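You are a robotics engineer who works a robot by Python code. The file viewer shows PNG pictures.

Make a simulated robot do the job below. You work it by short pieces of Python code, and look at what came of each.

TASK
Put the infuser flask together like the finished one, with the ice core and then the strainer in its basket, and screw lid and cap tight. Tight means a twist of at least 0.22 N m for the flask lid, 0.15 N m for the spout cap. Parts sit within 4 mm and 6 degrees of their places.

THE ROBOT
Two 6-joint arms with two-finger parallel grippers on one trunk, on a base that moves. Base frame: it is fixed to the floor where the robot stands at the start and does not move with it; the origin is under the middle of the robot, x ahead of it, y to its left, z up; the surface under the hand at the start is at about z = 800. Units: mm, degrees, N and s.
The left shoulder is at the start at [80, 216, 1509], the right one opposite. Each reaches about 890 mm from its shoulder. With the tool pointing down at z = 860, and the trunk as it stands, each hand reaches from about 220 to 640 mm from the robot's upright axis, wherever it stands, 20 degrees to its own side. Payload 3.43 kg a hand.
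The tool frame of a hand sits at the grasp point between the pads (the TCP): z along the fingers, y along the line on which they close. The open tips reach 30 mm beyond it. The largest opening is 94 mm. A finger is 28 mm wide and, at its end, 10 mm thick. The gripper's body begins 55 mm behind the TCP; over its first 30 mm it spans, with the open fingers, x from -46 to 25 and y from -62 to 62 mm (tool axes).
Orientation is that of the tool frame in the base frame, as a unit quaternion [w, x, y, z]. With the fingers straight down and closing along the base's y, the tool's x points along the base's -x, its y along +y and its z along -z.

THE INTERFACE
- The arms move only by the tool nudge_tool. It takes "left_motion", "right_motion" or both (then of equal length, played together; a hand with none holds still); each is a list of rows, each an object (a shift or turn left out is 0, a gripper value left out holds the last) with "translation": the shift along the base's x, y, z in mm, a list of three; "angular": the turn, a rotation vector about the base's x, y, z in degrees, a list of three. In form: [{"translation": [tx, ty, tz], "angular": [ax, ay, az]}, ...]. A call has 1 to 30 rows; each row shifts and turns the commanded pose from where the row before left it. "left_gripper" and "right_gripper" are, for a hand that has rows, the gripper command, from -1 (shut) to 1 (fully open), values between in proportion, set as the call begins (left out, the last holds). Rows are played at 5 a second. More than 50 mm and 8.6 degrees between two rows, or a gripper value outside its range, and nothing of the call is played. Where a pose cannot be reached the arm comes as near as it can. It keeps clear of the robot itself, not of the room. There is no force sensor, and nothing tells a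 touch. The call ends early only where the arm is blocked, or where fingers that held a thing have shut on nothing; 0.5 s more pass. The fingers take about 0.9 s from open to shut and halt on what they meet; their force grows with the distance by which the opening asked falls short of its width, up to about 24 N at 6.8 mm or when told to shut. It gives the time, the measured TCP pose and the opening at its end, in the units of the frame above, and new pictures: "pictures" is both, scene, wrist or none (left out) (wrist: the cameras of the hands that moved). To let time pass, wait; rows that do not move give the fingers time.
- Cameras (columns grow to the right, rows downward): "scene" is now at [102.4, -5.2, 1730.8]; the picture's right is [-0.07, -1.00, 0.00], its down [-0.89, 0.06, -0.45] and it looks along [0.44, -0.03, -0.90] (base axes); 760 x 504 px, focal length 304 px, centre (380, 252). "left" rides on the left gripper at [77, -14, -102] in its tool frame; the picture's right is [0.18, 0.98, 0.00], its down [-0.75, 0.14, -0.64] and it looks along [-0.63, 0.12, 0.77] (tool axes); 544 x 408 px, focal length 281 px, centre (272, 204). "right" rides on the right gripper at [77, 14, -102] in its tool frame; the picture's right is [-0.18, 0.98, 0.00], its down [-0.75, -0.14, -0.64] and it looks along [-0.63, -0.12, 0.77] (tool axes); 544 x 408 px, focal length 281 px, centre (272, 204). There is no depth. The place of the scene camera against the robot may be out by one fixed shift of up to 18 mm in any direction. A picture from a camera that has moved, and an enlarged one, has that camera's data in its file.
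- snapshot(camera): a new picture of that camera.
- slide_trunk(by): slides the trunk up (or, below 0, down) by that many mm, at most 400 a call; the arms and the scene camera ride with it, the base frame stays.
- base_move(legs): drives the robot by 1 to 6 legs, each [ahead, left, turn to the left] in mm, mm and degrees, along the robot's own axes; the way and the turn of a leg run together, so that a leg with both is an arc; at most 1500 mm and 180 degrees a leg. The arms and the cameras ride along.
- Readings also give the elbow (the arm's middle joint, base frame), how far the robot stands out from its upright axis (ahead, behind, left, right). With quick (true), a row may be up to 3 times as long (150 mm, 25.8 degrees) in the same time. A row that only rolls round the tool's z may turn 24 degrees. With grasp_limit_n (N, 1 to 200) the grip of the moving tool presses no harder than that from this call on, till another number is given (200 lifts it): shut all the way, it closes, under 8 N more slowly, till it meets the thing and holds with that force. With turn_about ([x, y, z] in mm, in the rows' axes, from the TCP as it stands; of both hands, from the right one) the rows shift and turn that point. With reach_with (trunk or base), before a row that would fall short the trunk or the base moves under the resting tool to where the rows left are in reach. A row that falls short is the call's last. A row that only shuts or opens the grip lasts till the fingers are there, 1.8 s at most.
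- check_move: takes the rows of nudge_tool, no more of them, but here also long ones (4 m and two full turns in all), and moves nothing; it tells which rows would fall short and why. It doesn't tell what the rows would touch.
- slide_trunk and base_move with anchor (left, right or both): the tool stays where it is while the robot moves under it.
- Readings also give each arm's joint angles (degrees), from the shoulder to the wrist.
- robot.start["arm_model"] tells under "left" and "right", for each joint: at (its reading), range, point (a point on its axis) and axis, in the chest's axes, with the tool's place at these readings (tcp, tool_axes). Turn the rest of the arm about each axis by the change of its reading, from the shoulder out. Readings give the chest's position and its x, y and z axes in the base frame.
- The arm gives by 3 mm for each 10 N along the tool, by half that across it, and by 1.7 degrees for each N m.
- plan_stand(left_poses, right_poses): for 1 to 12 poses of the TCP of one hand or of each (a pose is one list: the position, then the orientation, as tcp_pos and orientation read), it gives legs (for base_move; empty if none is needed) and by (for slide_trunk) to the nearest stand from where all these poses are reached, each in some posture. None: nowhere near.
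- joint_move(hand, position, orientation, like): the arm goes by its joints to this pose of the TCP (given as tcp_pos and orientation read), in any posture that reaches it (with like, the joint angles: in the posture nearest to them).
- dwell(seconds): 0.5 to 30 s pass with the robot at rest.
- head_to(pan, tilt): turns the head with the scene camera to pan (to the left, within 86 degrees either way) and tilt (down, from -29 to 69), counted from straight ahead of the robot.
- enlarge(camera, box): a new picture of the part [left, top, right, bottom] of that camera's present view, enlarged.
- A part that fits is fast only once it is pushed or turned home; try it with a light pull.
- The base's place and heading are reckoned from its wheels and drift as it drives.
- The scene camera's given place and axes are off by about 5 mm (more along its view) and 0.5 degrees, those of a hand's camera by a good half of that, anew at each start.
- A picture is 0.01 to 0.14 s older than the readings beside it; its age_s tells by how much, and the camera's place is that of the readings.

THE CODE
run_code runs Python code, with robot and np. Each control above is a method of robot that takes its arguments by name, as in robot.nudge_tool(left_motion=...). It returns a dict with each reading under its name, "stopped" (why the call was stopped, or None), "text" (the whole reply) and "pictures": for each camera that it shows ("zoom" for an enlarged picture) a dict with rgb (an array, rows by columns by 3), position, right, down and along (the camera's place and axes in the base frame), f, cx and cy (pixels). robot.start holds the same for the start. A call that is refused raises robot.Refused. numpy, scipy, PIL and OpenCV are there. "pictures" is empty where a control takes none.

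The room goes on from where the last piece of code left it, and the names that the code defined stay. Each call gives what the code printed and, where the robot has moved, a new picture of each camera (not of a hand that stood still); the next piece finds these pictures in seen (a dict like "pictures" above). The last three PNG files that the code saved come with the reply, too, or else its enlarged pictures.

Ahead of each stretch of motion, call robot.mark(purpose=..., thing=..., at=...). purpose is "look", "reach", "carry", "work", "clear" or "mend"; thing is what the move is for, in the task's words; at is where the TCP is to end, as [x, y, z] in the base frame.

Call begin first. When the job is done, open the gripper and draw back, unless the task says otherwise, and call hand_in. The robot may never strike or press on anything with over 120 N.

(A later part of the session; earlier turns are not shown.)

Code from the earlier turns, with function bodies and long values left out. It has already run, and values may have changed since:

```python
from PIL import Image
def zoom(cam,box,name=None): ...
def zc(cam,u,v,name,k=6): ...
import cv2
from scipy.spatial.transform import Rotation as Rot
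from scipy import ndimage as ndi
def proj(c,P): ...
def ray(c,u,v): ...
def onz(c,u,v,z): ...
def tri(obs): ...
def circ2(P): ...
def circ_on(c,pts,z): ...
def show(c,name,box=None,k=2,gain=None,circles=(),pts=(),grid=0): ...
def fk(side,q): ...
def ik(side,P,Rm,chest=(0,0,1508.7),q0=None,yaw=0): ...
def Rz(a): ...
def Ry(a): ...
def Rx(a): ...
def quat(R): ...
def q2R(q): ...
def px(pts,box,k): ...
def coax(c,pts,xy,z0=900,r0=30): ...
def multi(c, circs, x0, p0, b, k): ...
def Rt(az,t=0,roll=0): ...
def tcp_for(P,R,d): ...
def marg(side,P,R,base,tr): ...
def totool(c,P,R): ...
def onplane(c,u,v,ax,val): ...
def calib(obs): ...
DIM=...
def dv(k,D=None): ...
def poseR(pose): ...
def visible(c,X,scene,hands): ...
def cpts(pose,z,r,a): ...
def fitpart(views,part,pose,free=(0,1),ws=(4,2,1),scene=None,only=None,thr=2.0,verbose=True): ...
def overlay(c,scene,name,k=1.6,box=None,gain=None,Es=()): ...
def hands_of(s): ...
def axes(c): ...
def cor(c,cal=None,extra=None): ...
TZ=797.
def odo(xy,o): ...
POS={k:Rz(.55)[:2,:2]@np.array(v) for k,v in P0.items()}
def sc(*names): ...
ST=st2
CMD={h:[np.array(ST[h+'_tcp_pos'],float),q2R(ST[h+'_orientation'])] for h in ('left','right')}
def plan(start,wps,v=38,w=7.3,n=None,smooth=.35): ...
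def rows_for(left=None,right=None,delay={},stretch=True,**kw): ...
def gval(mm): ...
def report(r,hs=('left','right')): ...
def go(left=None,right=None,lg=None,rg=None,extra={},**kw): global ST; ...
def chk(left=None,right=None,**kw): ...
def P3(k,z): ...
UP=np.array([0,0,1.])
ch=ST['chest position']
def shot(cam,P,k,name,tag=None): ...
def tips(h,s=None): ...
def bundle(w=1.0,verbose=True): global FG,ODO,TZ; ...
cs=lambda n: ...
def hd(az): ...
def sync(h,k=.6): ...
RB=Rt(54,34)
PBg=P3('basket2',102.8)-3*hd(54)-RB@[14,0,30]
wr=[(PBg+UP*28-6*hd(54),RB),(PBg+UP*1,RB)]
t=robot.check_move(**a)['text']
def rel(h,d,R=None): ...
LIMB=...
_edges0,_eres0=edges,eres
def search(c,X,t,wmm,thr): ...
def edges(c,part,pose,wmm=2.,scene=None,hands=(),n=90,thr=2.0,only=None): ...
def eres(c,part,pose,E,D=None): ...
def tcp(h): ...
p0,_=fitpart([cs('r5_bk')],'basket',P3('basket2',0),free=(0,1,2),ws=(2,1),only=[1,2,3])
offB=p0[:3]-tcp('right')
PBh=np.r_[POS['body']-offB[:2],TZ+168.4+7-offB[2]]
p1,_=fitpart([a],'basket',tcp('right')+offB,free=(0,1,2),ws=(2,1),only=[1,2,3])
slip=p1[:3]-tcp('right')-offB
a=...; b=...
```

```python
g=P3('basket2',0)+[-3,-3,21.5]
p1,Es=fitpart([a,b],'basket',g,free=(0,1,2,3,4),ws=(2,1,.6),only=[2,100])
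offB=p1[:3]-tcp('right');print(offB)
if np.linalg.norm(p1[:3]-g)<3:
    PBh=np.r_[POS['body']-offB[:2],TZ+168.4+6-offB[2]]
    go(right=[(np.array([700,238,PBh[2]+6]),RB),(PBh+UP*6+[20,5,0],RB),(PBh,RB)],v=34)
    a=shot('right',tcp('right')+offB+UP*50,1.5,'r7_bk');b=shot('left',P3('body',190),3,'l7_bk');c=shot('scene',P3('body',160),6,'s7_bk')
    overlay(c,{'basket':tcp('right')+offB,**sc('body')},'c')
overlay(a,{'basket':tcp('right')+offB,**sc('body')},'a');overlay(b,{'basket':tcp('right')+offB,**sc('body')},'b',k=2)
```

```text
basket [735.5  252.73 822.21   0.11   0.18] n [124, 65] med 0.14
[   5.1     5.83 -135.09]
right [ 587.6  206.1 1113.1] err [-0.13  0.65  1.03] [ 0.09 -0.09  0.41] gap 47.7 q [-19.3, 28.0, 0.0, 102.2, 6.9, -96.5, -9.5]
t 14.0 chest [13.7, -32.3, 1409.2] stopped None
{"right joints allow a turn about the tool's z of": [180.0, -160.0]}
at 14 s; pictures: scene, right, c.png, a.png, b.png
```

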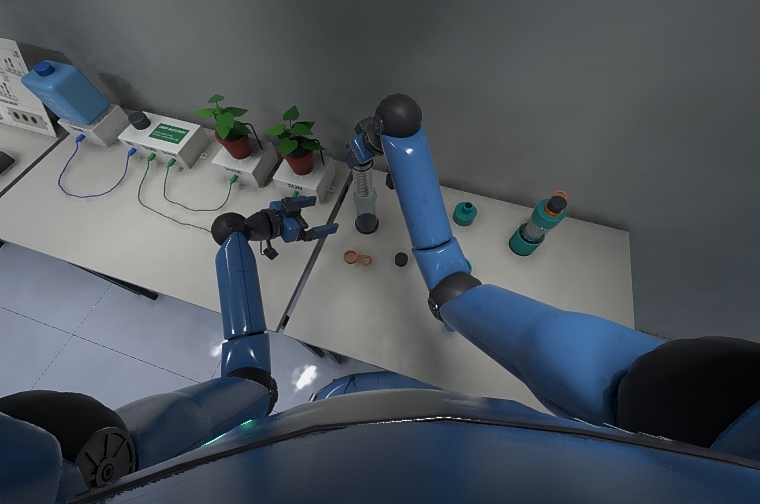

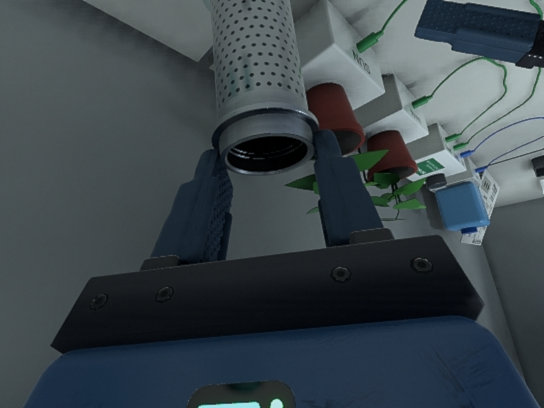

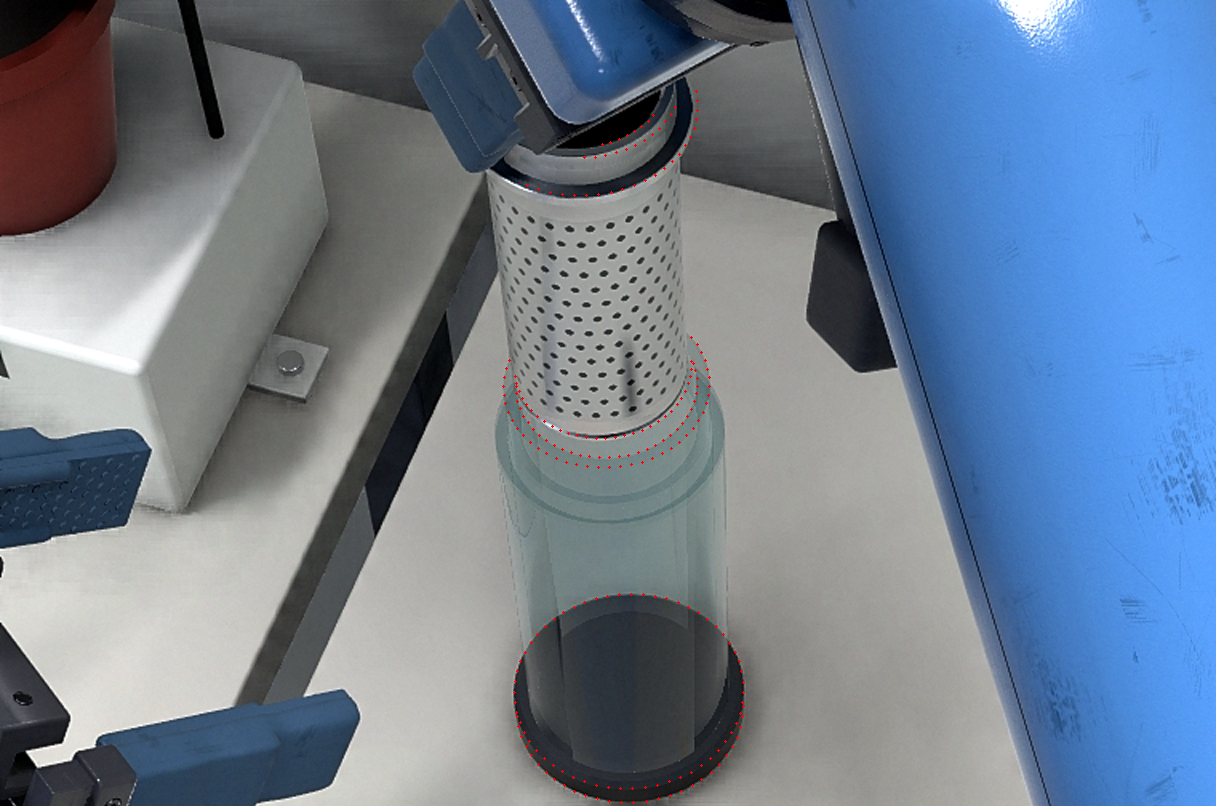

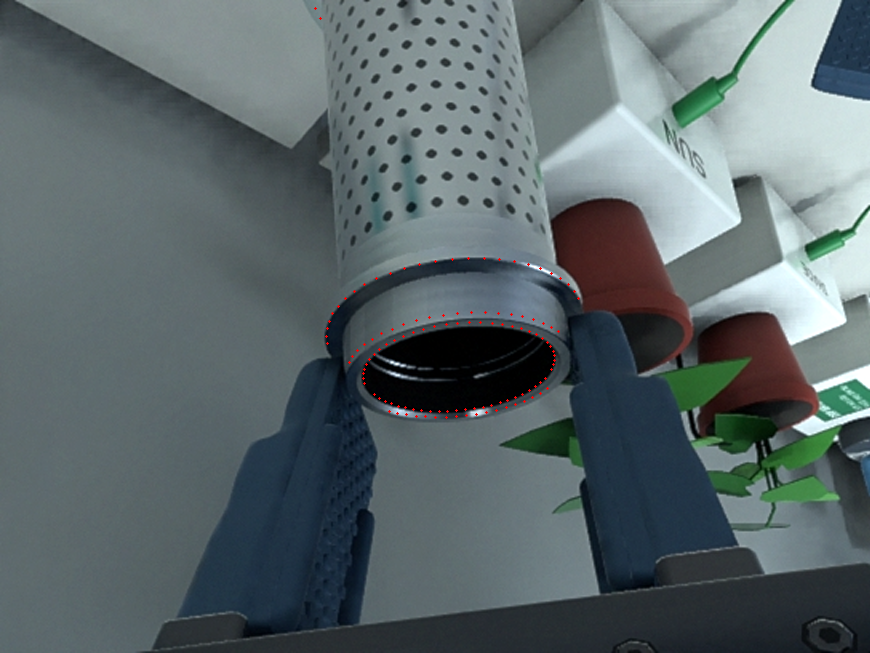

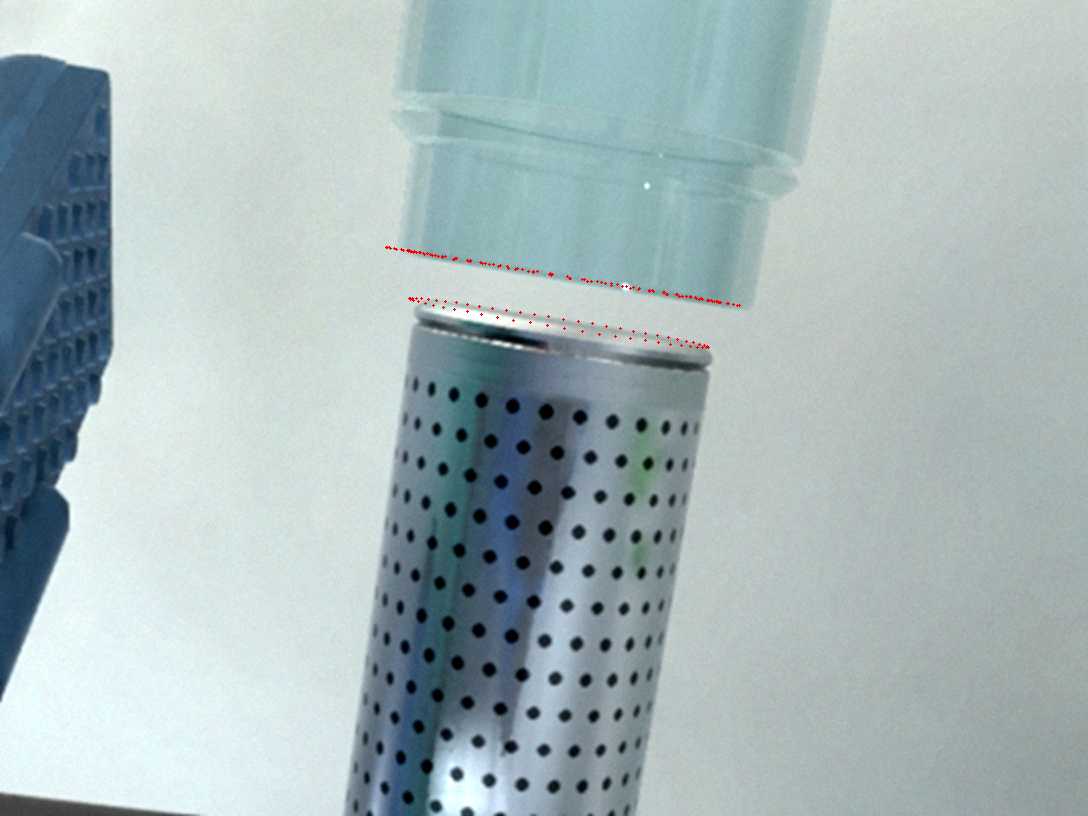

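```python
def rect(c,xy,z0,z1,half=45,res=.125):
    d=np.array(xy[:2])-c['position'][:2];D=np.linalg.norm(d);d/=D;e=np.array([d[1],-d[0]])  # e: to the right as seen upright
    s=np.arange(-half,half+1e-6,res);zs=np.arange(z1,z0,-res)
    s2=s/np.sqrt(1-(s/D)**2)
    X=np.zeros((len(zs),len(s),3));X[...,:2]=np.array(xy[:2])+s2[None,:,None]*e;X[...,2]=zs[:,None]
    q=proj(c,X.reshape(-1,3)).reshape(len(zs),len(s),2).astype(np.float32)-.5
    return cv2.remap(c['rgb'].astype(np.float32),q[...,0],q[...,1],cv2.INTER_CUBIC),s,zs,e
def lat(c,xy,z0,z1,r,w=2.5,label=''):
    im,s,zs,e=rect(c,xy,z0,z1,half=r+w+4);pr=ndi.gaussian_filter1d(im.mean(0),1.5,axis=0,order=1);g=np.linalg.norm(pr,axis=1)
    out=[]
    for sg in (-1,1):
        m=np.where(abs(s-sg*r)<w)[0];j=m[np.argmax(g[m])];out.append(s[j])
    cen=(out[0]+out[1])/2;print(label,c['cam'],'z',round(z0),round(z1),'centre %.2f r %.2f'%(cen,(out[1]-out[0])/2),'dir',e)
    return cen,e
def showrect(items,name,half=45,lines=()):
    ims=[]
    for c,xy,z0,z1 in items:
        im,s,zs,e=rect(c,xy,z0,z1,half,res=.16);lo,hi=np.percentile(im[im>0],[.5,99.5]);im=np.clip((im-lo)/(hi-lo)*255,0,255).astype(np.uint8).copy()
        for r in lines:
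            for sg in (-1,1): im[::6,np.argmin(abs(s-sg*r))]=(255,0,0)
        for z in range(int(z0)//10*10+10,int(z1),10):
            j=int(np.argmin(abs(zs-z)));im[j,:25]=(255,0,0);im[j,::12]=(255,0,0);cv2.putText(im,str(z),(0,j-2),0,.4,(255,0,0))
        ims.append(im)
    Image.fromarray(np.concatenate(ims,1)).save(name+'.png')
B=POS['body'].copy()
b=shot('left',P3('body',175),4.5,'l7_n')
for v in (b,c):
    lat(v,B,TZ+156,TZ+166,28.5,label='neck');lat(v,B,TZ+(135 if v is b else 40),TZ+141,32.6,label='tube');lat(v,B,TZ+182,TZ+200,24.4,label='basket low')
lat(cs('l7_bk'),B,TZ+220,TZ+245,24.4,label='basket hi');lat(c,B,TZ+230,TZ+255,24.4,label='basket hi')
showrect([(b,B,TZ+125,TZ+215),(c,B,TZ+125,TZ+215)],'a',lines=(24.4,28.7,32.6))
```

```text
neck left z 959 969 centre -1.81 r 29.06 dir [-0.53 -0.85]
tube left z 938 944 centre -1.85 r 33.12 dir [-0.53 -0.85]
basket low left z 985 1003 centre -1.52 r 24.50 dir [-0.53 -0.85]
neck scene z 959 969 centre -0.06 r 29.06 dir [ 0.39 -0.92]
tube scene z 843 944 centre -0.16 r 33.19 dir [ 0.39 -0.92]
basket low scene z 985 1003 centre -1.96 r 24.19 dir [ 0.39 -0.92]
basket hi left z 1023 1048 centre -1.52 r 24.50 dir [-0.53 -0.85]
basket hi scene z 1033 1058 centre -2.09 r 24.31 dir [ 0.39 -0.92]
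at 14 s; pictures: a.png
```

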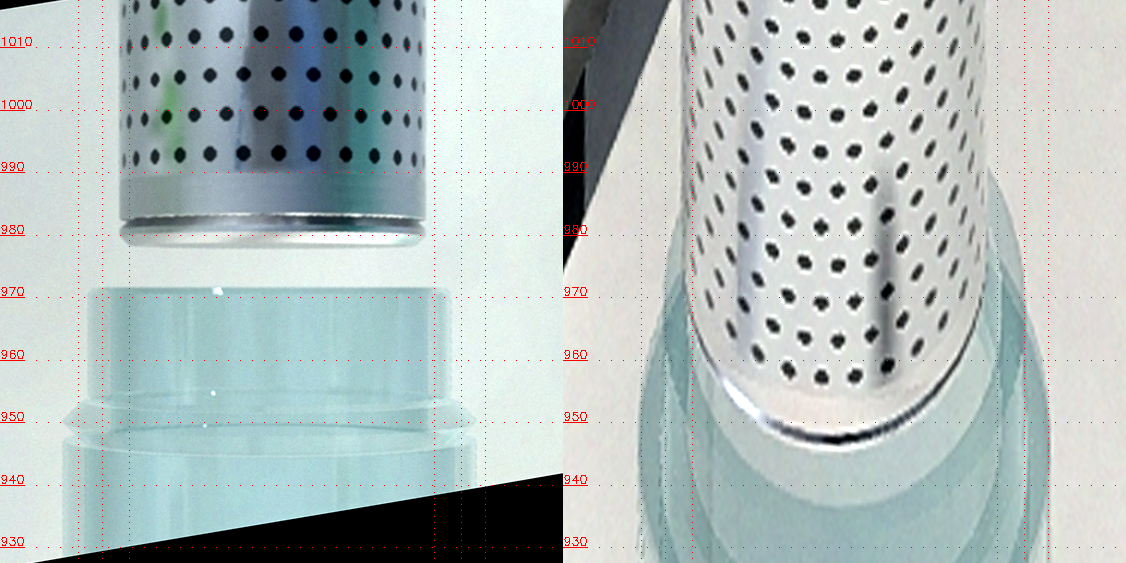

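```python
DIM['b_sr']=33.15;DIM['b_nr']=29.05
go(right=[rel('right',[2.28,-1.07,-3]),rel('right',[2.28,-1.07,-18])],v=6,smooth=.1)
b=shot('left',P3('body',175),4,'l8');c=shot('scene',P3('body',160),6,'s8')
for v in (b,c):
    lat(v,B,TZ+156,TZ+166,29,w=2.4,label='neck');lat(v,B,TZ+(130 if v is b else 40),TZ+141,33,label='tube');lat(v,B,TZ+182,TZ+200,24.4,label='basket low')
showrect([(b,B,TZ+125,TZ+215),(c,B,TZ+125,TZ+215)],'a',lines=(24.4,29,33.1))
```

```text
right [ 590.1  206.  1093.6] err [ 0.09  1.62 -0.47] [ 0.09 -0.09  0.41] gap 47.7 q [-19.0, 26.5, 0.0, 100.7, 7.1, -93.7, -10.1]
t 15.4 chest [13.9, -32.3, 1409.2] stopped None
{"right joints allow a turn about the tool's z of": [180.0, -160.0]}
neck left z 959 969 centre -1.96 r 29.19 dir [-0.53 -0.85]
tube left z 933 944 centre -1.94 r 33.19 dir [-0.53 -0.85]
basket low left z 985 1003 centre -1.40 r 24.25 dir [-0.53 -0.85]
neck scene z 959 969 centre -0.02 r 29.12 dir [ 0.39 -0.92]
tube scene z 843 944 centre -0.19 r 33.19 dir [ 0.39 -0.92]
basket low scene z 985 1003 centre 0.10 r 24.12 dir [ 0.39 -0.92]
at 15 s; pictures: scene, right, a.png
```

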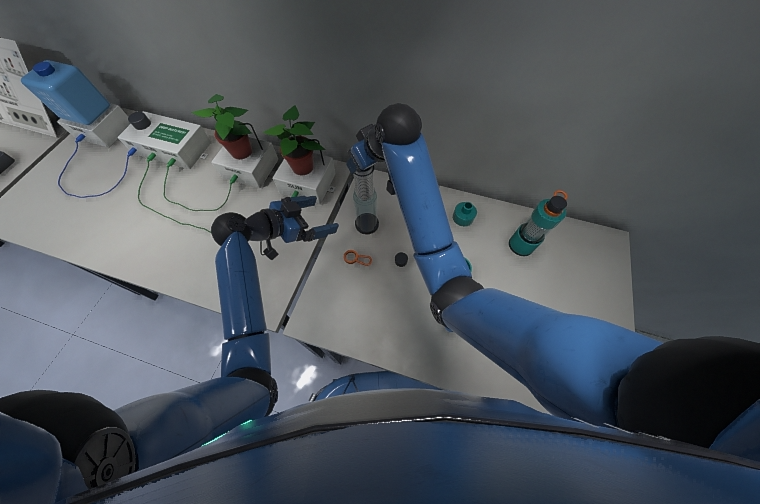

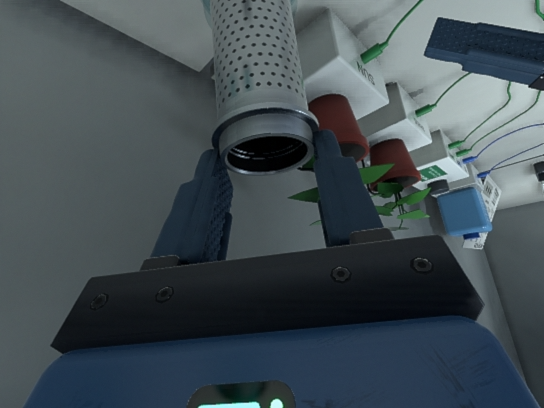

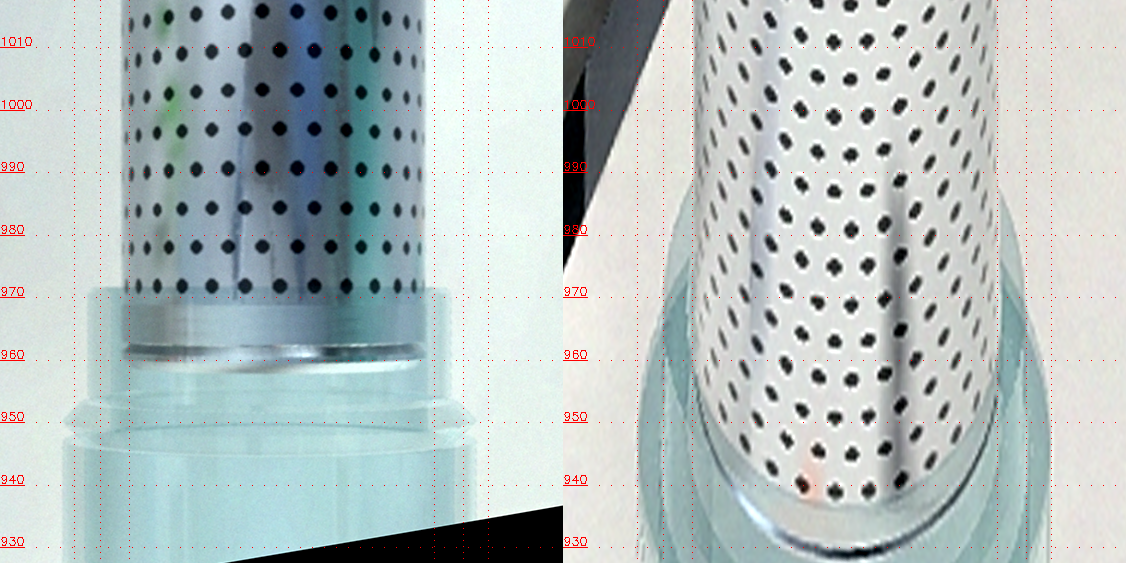

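```python
go(right=[rel('right',[.15,.4,-86.3])],v=20)
b=shot('left',P3('body',170),4,'l9');c=shot('scene',P3('body',120),6,'s9')
for v in (b,c):
    lat(v,B,TZ+156,TZ+166,29,w=2.4,label='neck');lat(v,B,TZ+(130 if v is b else 40),TZ+(141 if v is b else 100),33,label='tube')
showrect([(b,B,TZ+125,TZ+215),(c,B,TZ+125,TZ+215)],'a',lines=(24.4,29,33.1))
```

```text
right [ 588.9  206.2 1008.3] err [-1.26  1.42  0.53] [ 0.14 -0.19  0.4 ] gap 47.7 q [-19.1, 21.0, 0.0, 92.8, 7.1, -80.2, -11.7]
t 16.9 chest [14.0, -32.3, 1409.2] stopped None
{"right joints allow a turn about the tool's z of": [180.0, -160.0]}
neck left z 959 969 centre -1.84 r 29.19 dir [-0.53 -0.85]
tube left z 933 944 centre -1.81 r 33.19 dir [-0.53 -0.85]
neck scene z 959 969 centre -0.15 r 26.88 dir [ 0.39 -0.92]
tube scene z 843 903 centre -0.25 r 32.62 dir [ 0.39 -0.92]
at 17 s; pictures: scene, right, a.png
```

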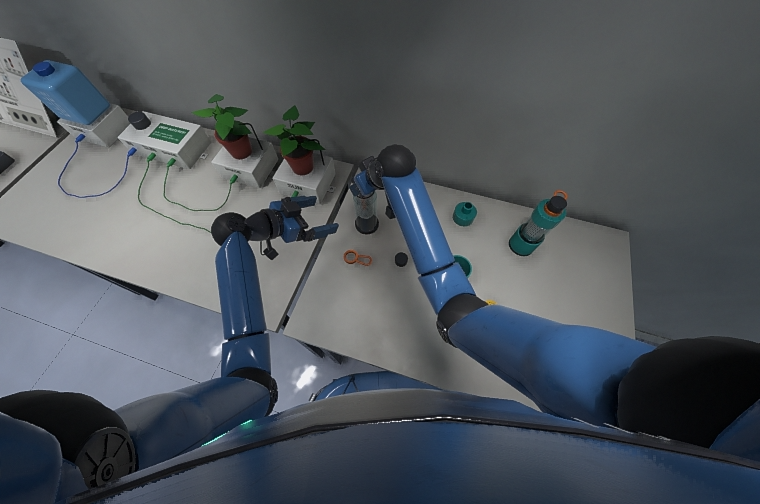

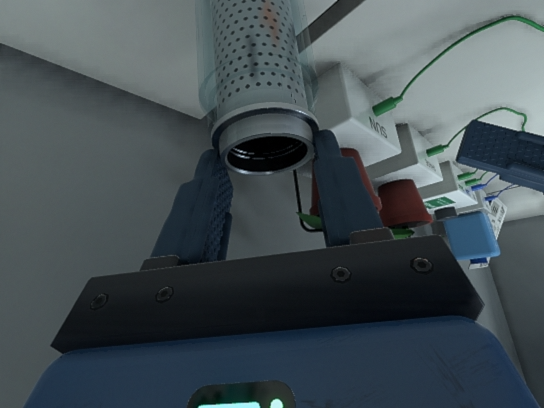

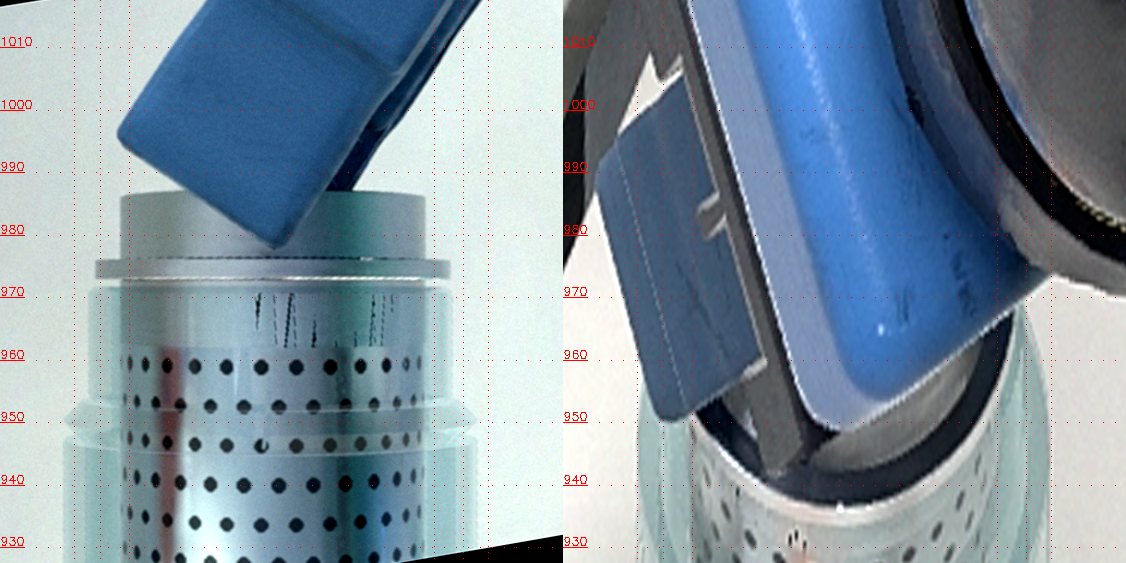

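```python
RI=Rt(72,30)
PIg=P3('ice',89)-4*hd(72)-RI@[14,0,30]
print(PIg,ik('right',PIg,RI,ch,yaw=22.65),ik('right',PIg+UP*30,RI,ch,yaw=22.65))
go(right=[rel('right',[0,0,-1.5])])
robot.mark(purpose='clear',thing='basket',at=(CMD['right'][0]+[-16,-22,24]).round(1).tolist())
go(right=[rel('right',[-16,-22,24])],rg=64,delay={'right':3})
b=shot('left',P3('body',170),4,'l10');showrect([(b,B,TZ+125,TZ+215)],'a',lines=(24.4,29,33.1))
wr=[(np.array([450,0,985.]),Rt(66,31)),(PIg+UP*24+[5,5,0],RI),(PIg+UP*14,RI)]
chk(right=wr)
```

```text
[ 360.08 -118.78  924.57] (array([ 28.3, -31.9,   0. , 132.1,  29.3, -92.8, -74.2]), 0.0) (array([ 28.3, -31.3,   0. , 137.2,  29.5, -97.7, -71.4]), 0.0)
right [ 589.1  205.6 1006.7] err [-1.06  0.82  0.43] [ 0.09 -0.09  0.41] gap 47.7 q [-19.1, 21.0, 0.0, 92.5, 7.1, -80.1, -11.7]
t 17.4 chest [14.0, -32.3, 1409.2] stopped None
{"right joints allow a turn about the tool's z of": [180.0, -160.0]}
right [ 572.8  184.2 1031. ] err [-1.36  1.42  0.73] [ 0.09 -0.09  0.41] gap 63.8 q [-18.3, 18.3, 0.0, 101.2, 7.5, -86.1, -11.7]
t 19.5 chest [14.0, -32.2, 1409.2] stopped None
{"right joints allow a turn about the tool's z of": [180.0, -160.0]}
rows [12]
right hand would fall short: row 11, 12 (row 11: the arm would meet the robot's body; short by 27.0 mm and 1.0 degrees; no clear posture reaches the last pose from here; it does with the base -71.0 mm ahead and 71.0 to the left; it does with the tool turned by [-13.0, -6.0, -5.0] degrees about the base axes; with reach_with the robot looks for a place from which the rows are in reach)
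at 19 s; pictures: scene, right, a.png
```

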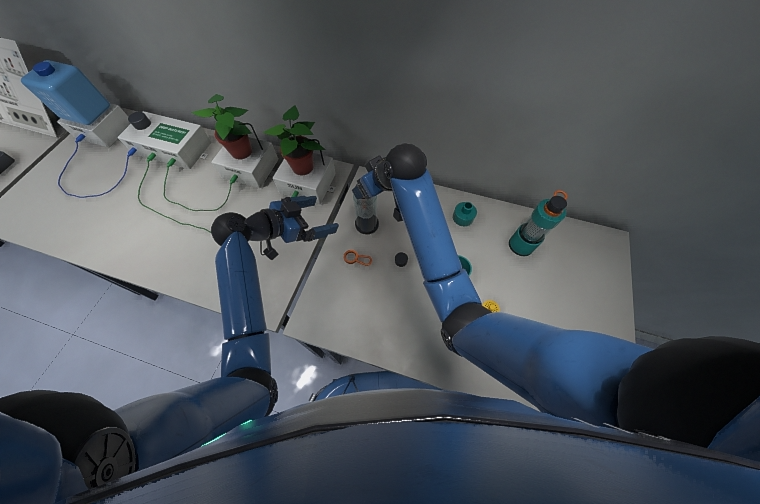

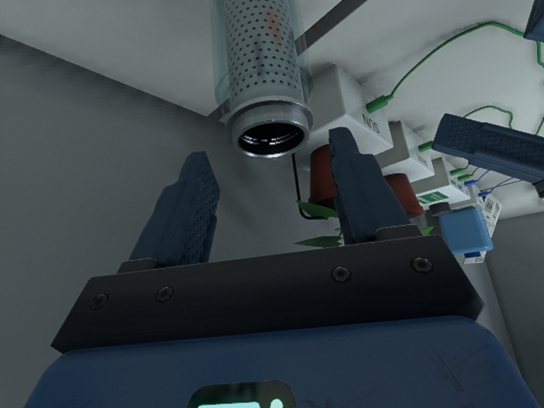

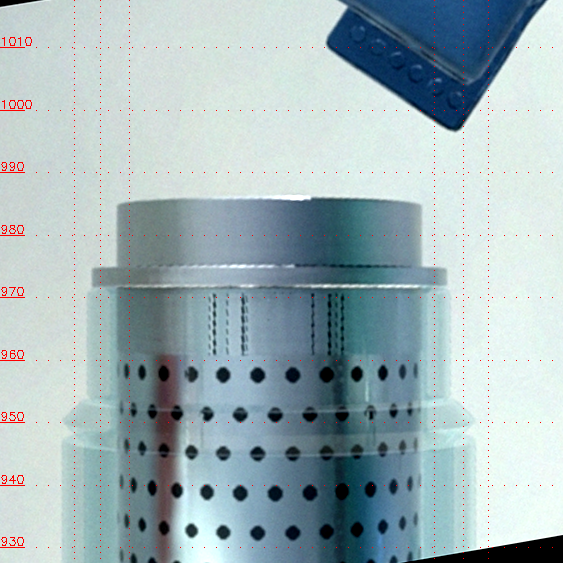

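```python
for az,t in [(40,25),(25,25),(10,28),(-10,30),(40,18),(30,20)]:
    RI=Rt(az,t);PIg=P3('ice',89)-4*hd(az)-RI@[14,0,30]
    print(az,t,ik('right',PIg,RI,ch,yaw=22.65))
    chk(right=[(np.array([450,0,985.]),Rt((2*az+54)/3,t)),(PIg+UP*24+[5,5,0],RI),(PIg,RI)])
```

```text
40 25 (array([  8.8, -37.9,   0. , 136.3,  11.1, -76. , -26.7]), 0.0)
rows [12]
every row is in reach
25 25 (array([ -1.9, -38.9,   0. , 136.7,   0.2, -72.8,  -0.4]), 0.0)
rows [12]
every row is in reach
10 28 (array([-15.1, -39.9,   0. , 136.2, -13.3, -71.6,  29.2]), 0.0)
rows [12]
every row is in reach
-10 30 (array([-29.3, -36. ,   0. , 134. , -26.4, -83.6,  61.6]), 0.0)
rows [12]
every row is in reach
40 18 (array([  4.2, -33.1,   0. , 135.8,   6.5, -86. , -21.1]), 0.0)
rows [12]
every row is in reach
30 20 (array([  0.5, -35.1,   0. , 136.3,   2.7, -81.4,  -7.8]), 0.0)
rows [12]
every row is in reach
at 19 s; pictures: scene
```

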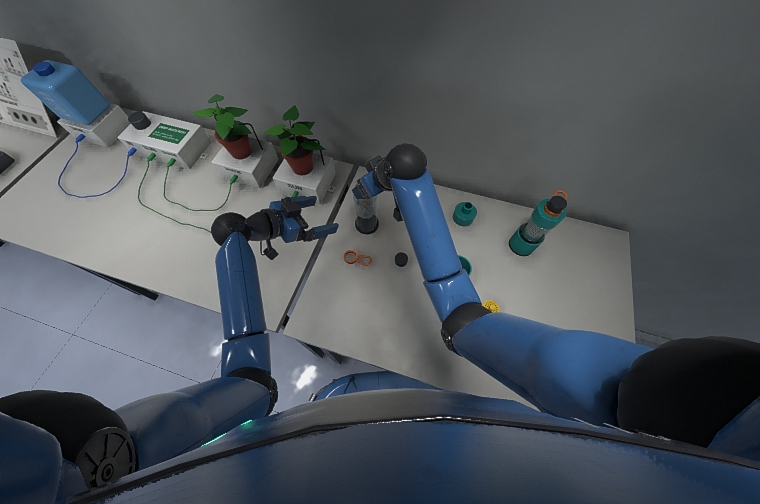

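```python
sync('right')
RI=Rt(35,27);PIg=P3('ice',89)-4*hd(35)-RI@[14,0,30]
wr=[(np.array([450,0,985.]),Rt(42,29)),(PIg+UP*24+[5,5,0],RI),(PIg,RI)]
a,_=rows_for(right=wr);t=robot.check_move(**a)['text'];print(t)
if 'every row' in t:
    robot.mark(purpose='reach',thing='ice core',at=PIg.round(1).tolist())
    go(right=wr,rg=34)
    a=shot('right',P3('ice',65),2,'r11');c=shot('scene',P3('ice',65),6,'s11')
    pI,_=fitpart([a],'ice',P3('ice',0),free=(0,1,2),ws=(3,1.5,.7));fitpart([a],'ice',P3('ice',0),free=(0,1),ws=(3,1.5,.7));print(P3('ice',0))
    overlay(a,{'ice':pI},'a',k=2);overlay(c,sc('ice'),'b')
```

```text
every row is in reach
right [ 359.1 -114.3  923.6] err [ 1.11  0.89 -1.07] [0.19 0.01 0.12] gap 34.0 q [6.6, -40.0, 0.0, 136.6, 9.2, -71.0, -20.1]
t 22.2 chest [13.8, -32.3, 1409.2] stopped None
{"right joints allow a turn about the tool's z of": [190.0, -150.0]}
ice [ 363.9  -111.09  800.71    0.      0.  ] n [240] med 0.07
ice [ 362.28 -111.93  802.59    0.      0.  ] n [246] med 0.22
[ 362.2  -112.24  802.59]
at 22 s; pictures: scene, right, a.png, b.png
```

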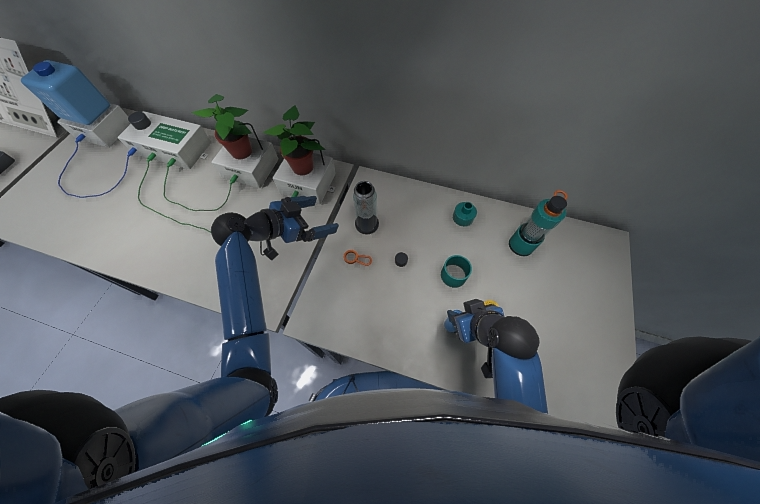

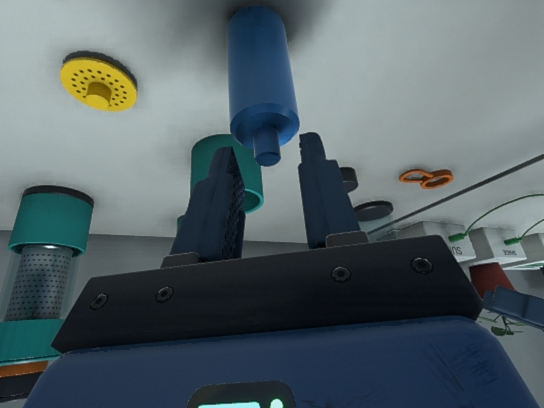

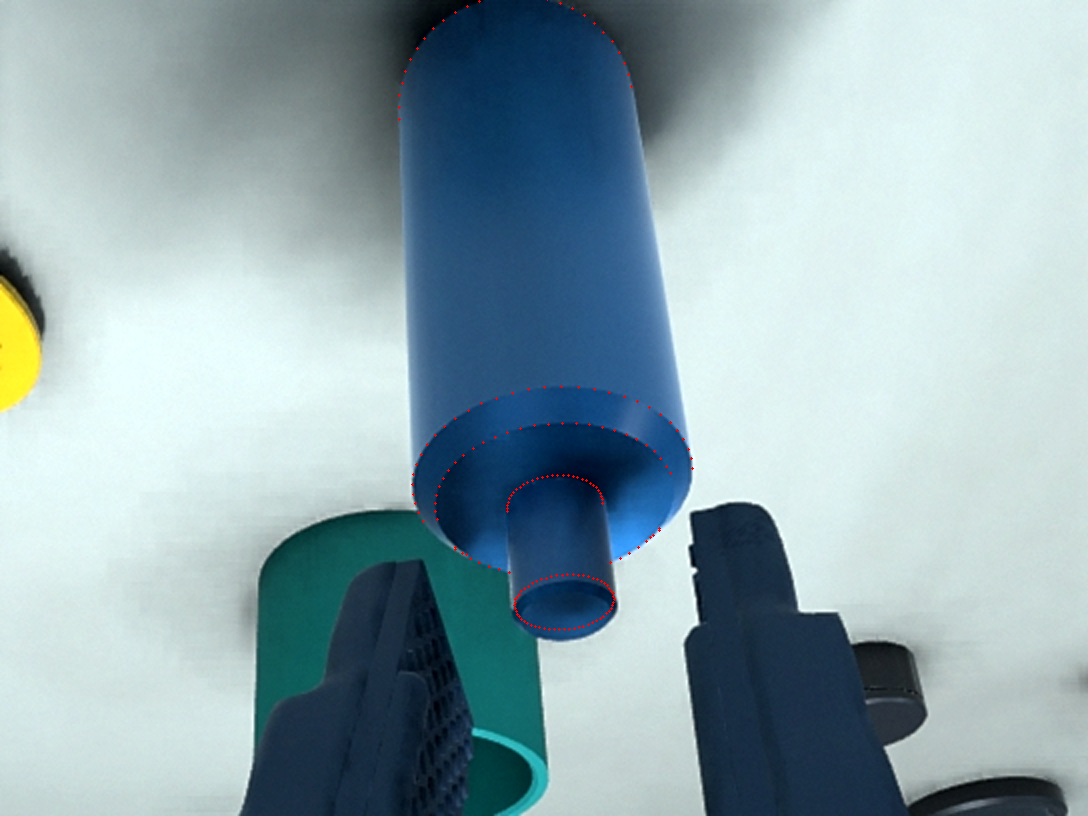

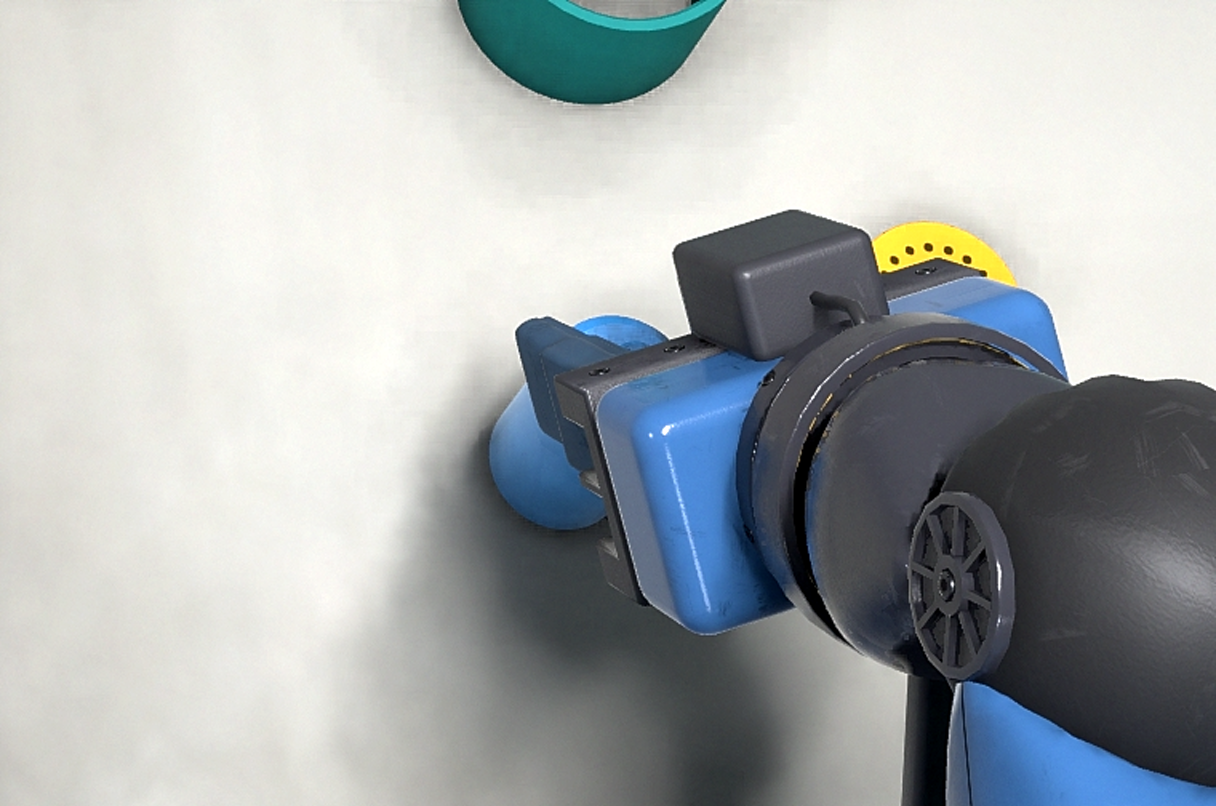

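```python
c=shot('scene',P3('body',120),6,'s12');b=cs('l10')
kS,eS=lat(c,B,TZ+176,TZ+182,24.4,w=1.5,label='collar');kL,eL=lat(b,B,TZ+174,TZ+181,24.4,label='collar')
lat(c,B,TZ+182,TZ+184,21,w=1.5,label='inner')
pK,_=fitpart([c],'basket',np.r_[B,874],free=(0,1,2),only=[1,2,3]);pB,_=fitpart([c],'body',P3('body',0),only=[0,1,100])
K=B+np.linalg.solve([eS,eL],[kS,kL]);print('mouth',K)
a=shot('right',P3('strainer',8),4,'r12');fitpart([a],'strainer',P3('strainer',0));print(POS['strainer']);show(a,'c',k=1.5)
go(right=[],rg=0)
offI=np.array([363,-111.6,802])-tcp('right')
if 10<ST['right_finger_gap']<15:
    RI2=Rt(50,27);offI=Rz(15)@offI
    PIh=np.r_[K,985.5+7]-offI
    robot.mark(purpose='carry',thing='ice core',at=(PIh-UP*102).round(1).tolist())
    go(right=[rel('right',[8,8,45]),(np.array([500,90,PIh[2]]),Rt(45,27)),(PIh+[-15,-20,6],RI2),(PIh,RI2)],v=36)
    b=shot('left',P3('body',205),3,'l13');c=shot('scene',P3('body',200),6,'s13')
    for v in (b,c):
        lat(v,B,TZ+196,TZ+210,19.5,w=4,label='ice low');lat(v,B,TZ+235,TZ+255,19.5,w=4,label='ice hi')
    showrect([(b,B,TZ+160,TZ+300),(c,B,TZ+160,TZ+300)],'a',lines=(19.5,24.4))
```

```text
collar scene z 979 985 centre 0.23 r 23.25 dir [ 0.39 -0.92]
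collar left z 977 984 centre -2.02 r 24.38 dir [-0.53 -0.85]
inner scene z 985 987 centre -0.88 r 20.62 dir [ 0.39 -0.92]
basket [591.74 211.8  873.32   0.     0.  ] n [242] med 0.12
body [592.75 211.4  802.59   0.     0.  ] n [144] med 0.14
mouth [595.34 212.1 ]
strainer [ 441.   -203.83  802.59    0.      0.  ] n [159] med 0.12
[ 439.23 -205.1 ]
right [ 359.1 -114.3  923.3] err [ 1.11  0.89 -1.37] [ 0.08 -0.03  0.09] gap 12.8 q [6.7, -39.9, 0.0, 136.5, 9.3, -71.1, -20.1]
t 23.3 chest [13.6, -32.4, 1409.2] stopped None
{"right joints allow a turn about the tool's z of": [190.0, -150.0]}
right [ 594.1  208.1 1114. ] err [ 1.83 -0.39  0.2 ] [0.21 0.16 0.08] gap 12.8 q [-20.3, 32.6, 0.0, 96.8, 3.4, -102.5, -5.5]
t 26.9 chest [13.8, -32.5, 1409.2] stopped None
{"right joints allow a turn about the tool's z of": [170.0, -160.0]}
ice low left z 999 1013 centre -3.75 r 19.50 dir [-0.53 -0.85]
ice hi left z 1038 1058 centre -3.50 r 19.88 dir [-0.53 -0.85]
ice low scene z 999 1013 centre -1.31 r 18.94 dir [ 0.39 -0.92]
ice hi scene z 1038 1058 centre -1.12 r 19.12 dir [ 0.39 -0.92]
at 27 s; pictures: scene, right, c.png, a.png
```

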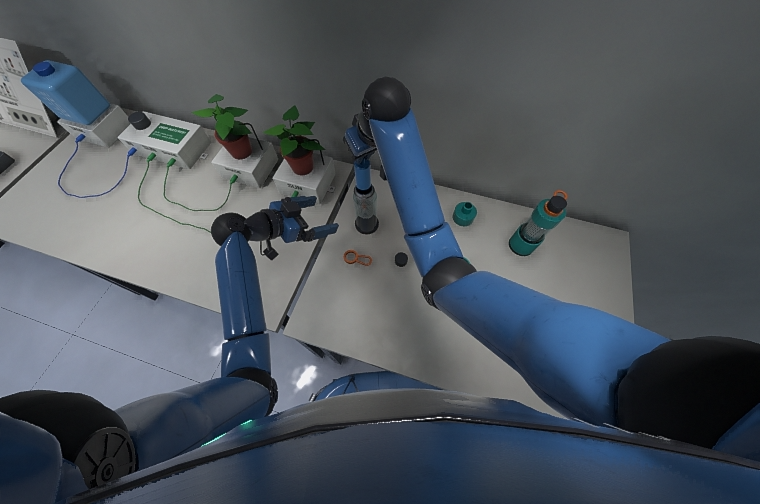

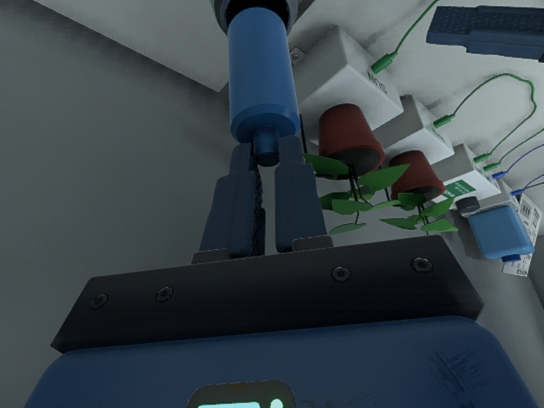

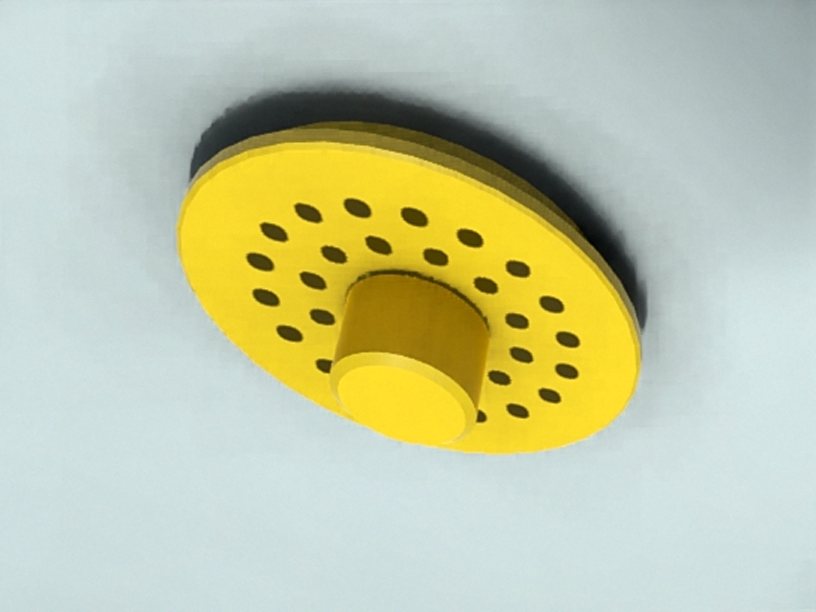

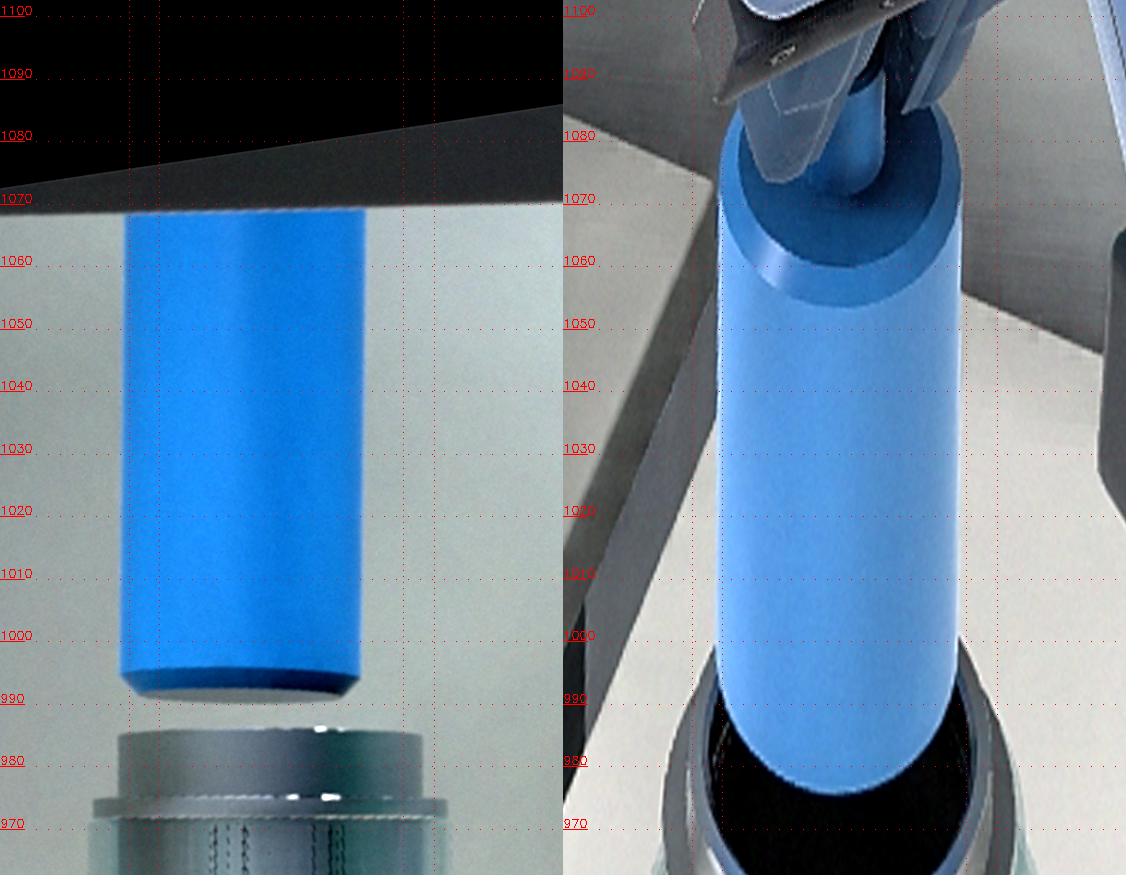

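```python
iL,eL=lat(b,B,TZ+196,TZ+210,19.5,w=8,label='ice low');iL2,_=lat(b,B,TZ+245,TZ+262,19.5,w=8,label='ice hi');kL,_=lat(b,B,TZ+174,TZ+181,24.4,w=3.5,label='collar')
iS,eS=lat(c,B,TZ+200,TZ+215,19.5,w=4,label='ice low');kS=-.88
d=np.linalg.solve([eS,eL],[kS-iS,kL-iL]);tilt=np.degrees((iL2-iL)/50.5);print(d,tilt)
if np.linalg.norm(d)<8 and abs(tilt)<2:
    ax=np.cross(np.r_[eL,0],UP);dR=Rot.from_rotvec(ax*np.radians(tilt)).as_matrix()
    piv=CMD['right'][0]+offI+UP*12
    Pn=piv+dR@(CMD['right'][0]-piv)+np.r_[d,0];Rn=dR@CMD['right'][1]
    go(right=[(Pn-UP*2,Rn),(Pn-UP*30,Rn)],v=9,smooth=.1)
    b=shot('left',P3('body',215),2.6,'l14');c=shot('scene',P3('body',200),6,'s14')
    for v in (b,c):
        lat(v,B,TZ+200,TZ+212,19.5,w=5,label='ice low');lat(v,B,TZ+222,TZ+234,19.5,w=5,label='ice hi')
    lat(b,B,TZ+174,TZ+181,24.4,w=3.5,label='collar')
    showrect([(b,B,TZ+160,TZ+280),(c,B,TZ+160,TZ+280)],'a',lines=(19.5,24.4))
```

```text
ice low left z 999 1013 centre -6.56 r 19.19 dir [-0.53 -0.85]
ice hi left z 1048 1065 centre -5.94 r 19.19 dir [-0.53 -0.85]
collar left z 977 984 centre -1.84 r 24.31 dir [-0.53 -0.85]
ice low scene z 1003 1018 centre -1.19 r 19.06 dir [ 0.39 -0.92]
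[-5.   -2.47] 0.709106182092603
right [ 589.1  208.1 1082.9] err [ 1.11  0.93 -0.95] [0.09 0.22 0.11] gap 12.8 q [-20.6, 29.9, 0.0, 95.5, 3.0, -99.3, -5.6]
t 28.8 chest [14.0, -32.2, 1409.2] stopped None
{"right joints allow a turn about the tool's z of": [170.0, -160.0]}
ice low left z 1003 1015 centre -1.31 r 19.44 dir [-0.53 -0.85]
ice hi left z 1025 1037 centre -1.31 r 19.44 dir [-0.53 -0.85]
ice low scene z 1003 1015 centre -0.94 r 19.19 dir [ 0.39 -0.92]
ice hi scene z 1025 1037 centre -0.94 r 19.31 dir [ 0.39 -0.92]
collar left z 977 984 centre -1.84 r 24.31 dir [-0.53 -0.85]
at 29 s; pictures: scene, right, a.png
```

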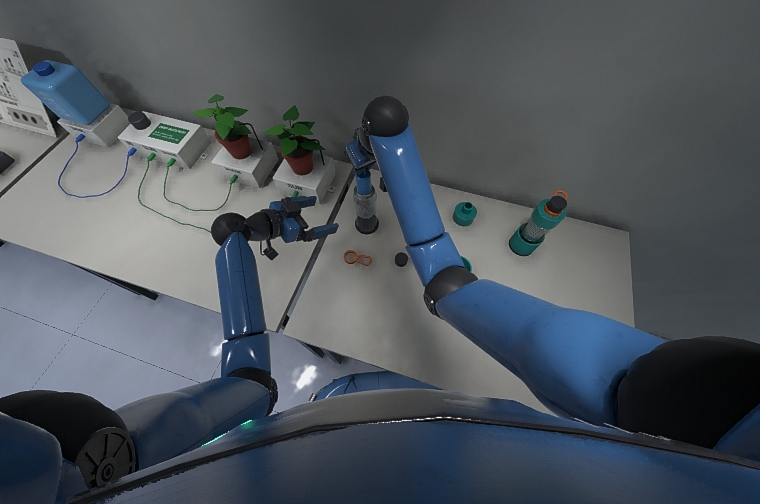

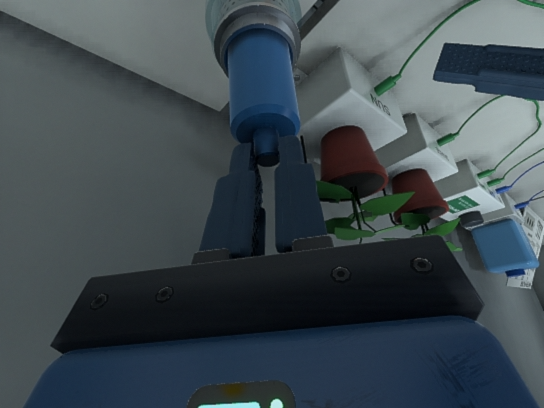

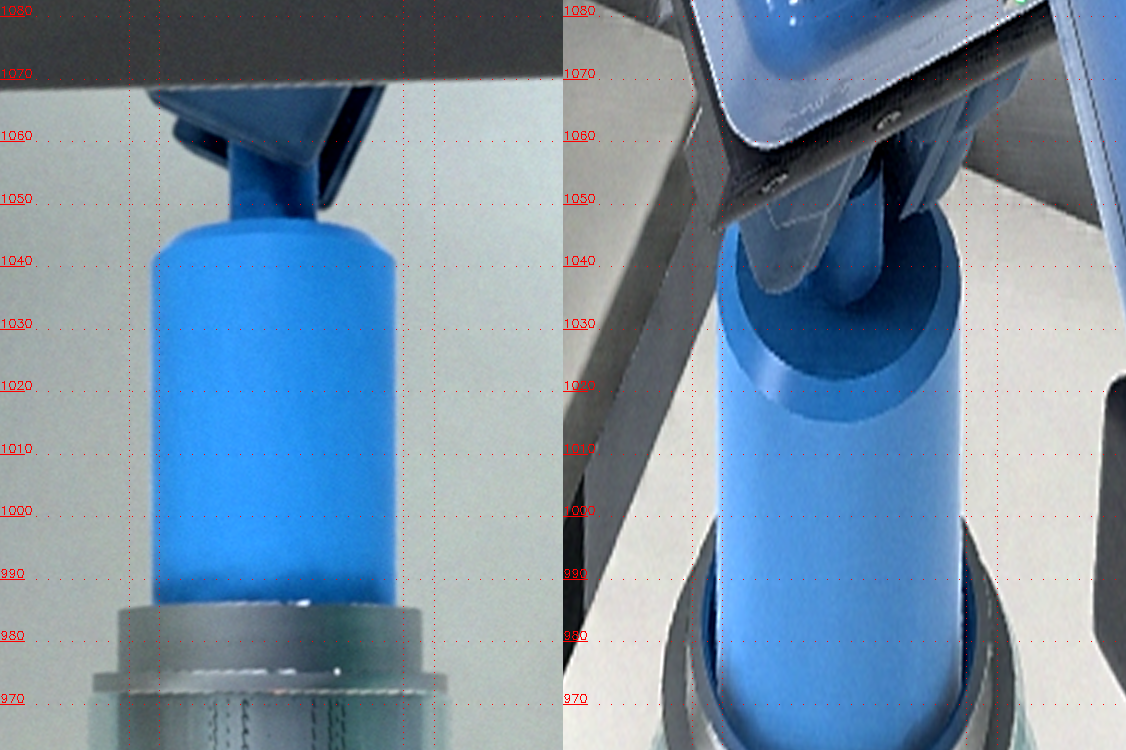

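```python
go(right=[rel('right',[.4,.2,-68.5])],v=18)
b=shot('left',P3('body',180),4,'l15');c=shot('right',P3('body',180),3,'r15')
lat(b,B,TZ+174,TZ+181,24.4,w=3.5,label='collar')
robot.mark(purpose='clear',thing='ice core',at=(CMD['right'][0]+[-5,-6,25]).round(1).tolist())
go(right=[],rg=17.5)
b2=shot('left',P3('body',180),4,'l16');c2=shot('right',P3('body',180),3,'r16')
lat(b2,B,TZ+174,TZ+181,24.4,w=3.5,label='collar')
showrect([(b,B,TZ+140,TZ+220),(b2,B,TZ+140,TZ+220)],'a',lines=(19.5,24.4));show(c,'b',k=1.4);show(c2,'c',k=1.4)
```

```text
right [ 588.3  207.2 1014.8] err [-0.09 -0.17 -0.55] [0.09 0.22 0.11] gap 12.8 q [-20.8, 25.6, 0.0, 89.6, 2.9, -89.0, -6.0]
t 30.5 chest [14.0, -32.2, 1409.2] stopped None
{"right joints allow a turn about the tool's z of": [170.0, -160.0]}
collar left z 977 984 centre -1.84 r 24.44 dir [-0.53 -0.85]
right [ 588.4  207.1 1014.8] err [ 0.01 -0.27 -0.55] [0.09 0.22 0.11] gap 17.8 q [-20.7, 25.6, 0.0, 89.5, 2.9, -89.0, -6.0]
t 31.4 chest [13.8, -32.4, 1409.2] stopped None
{"right joints allow a turn about the tool's z of": [170.0, -160.0]}
collar left z 977 984 centre -0.40 r 24.50 dir [-0.52 -0.85]
at 31 s; pictures: scene, right, a.png, b.png, c.png
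```

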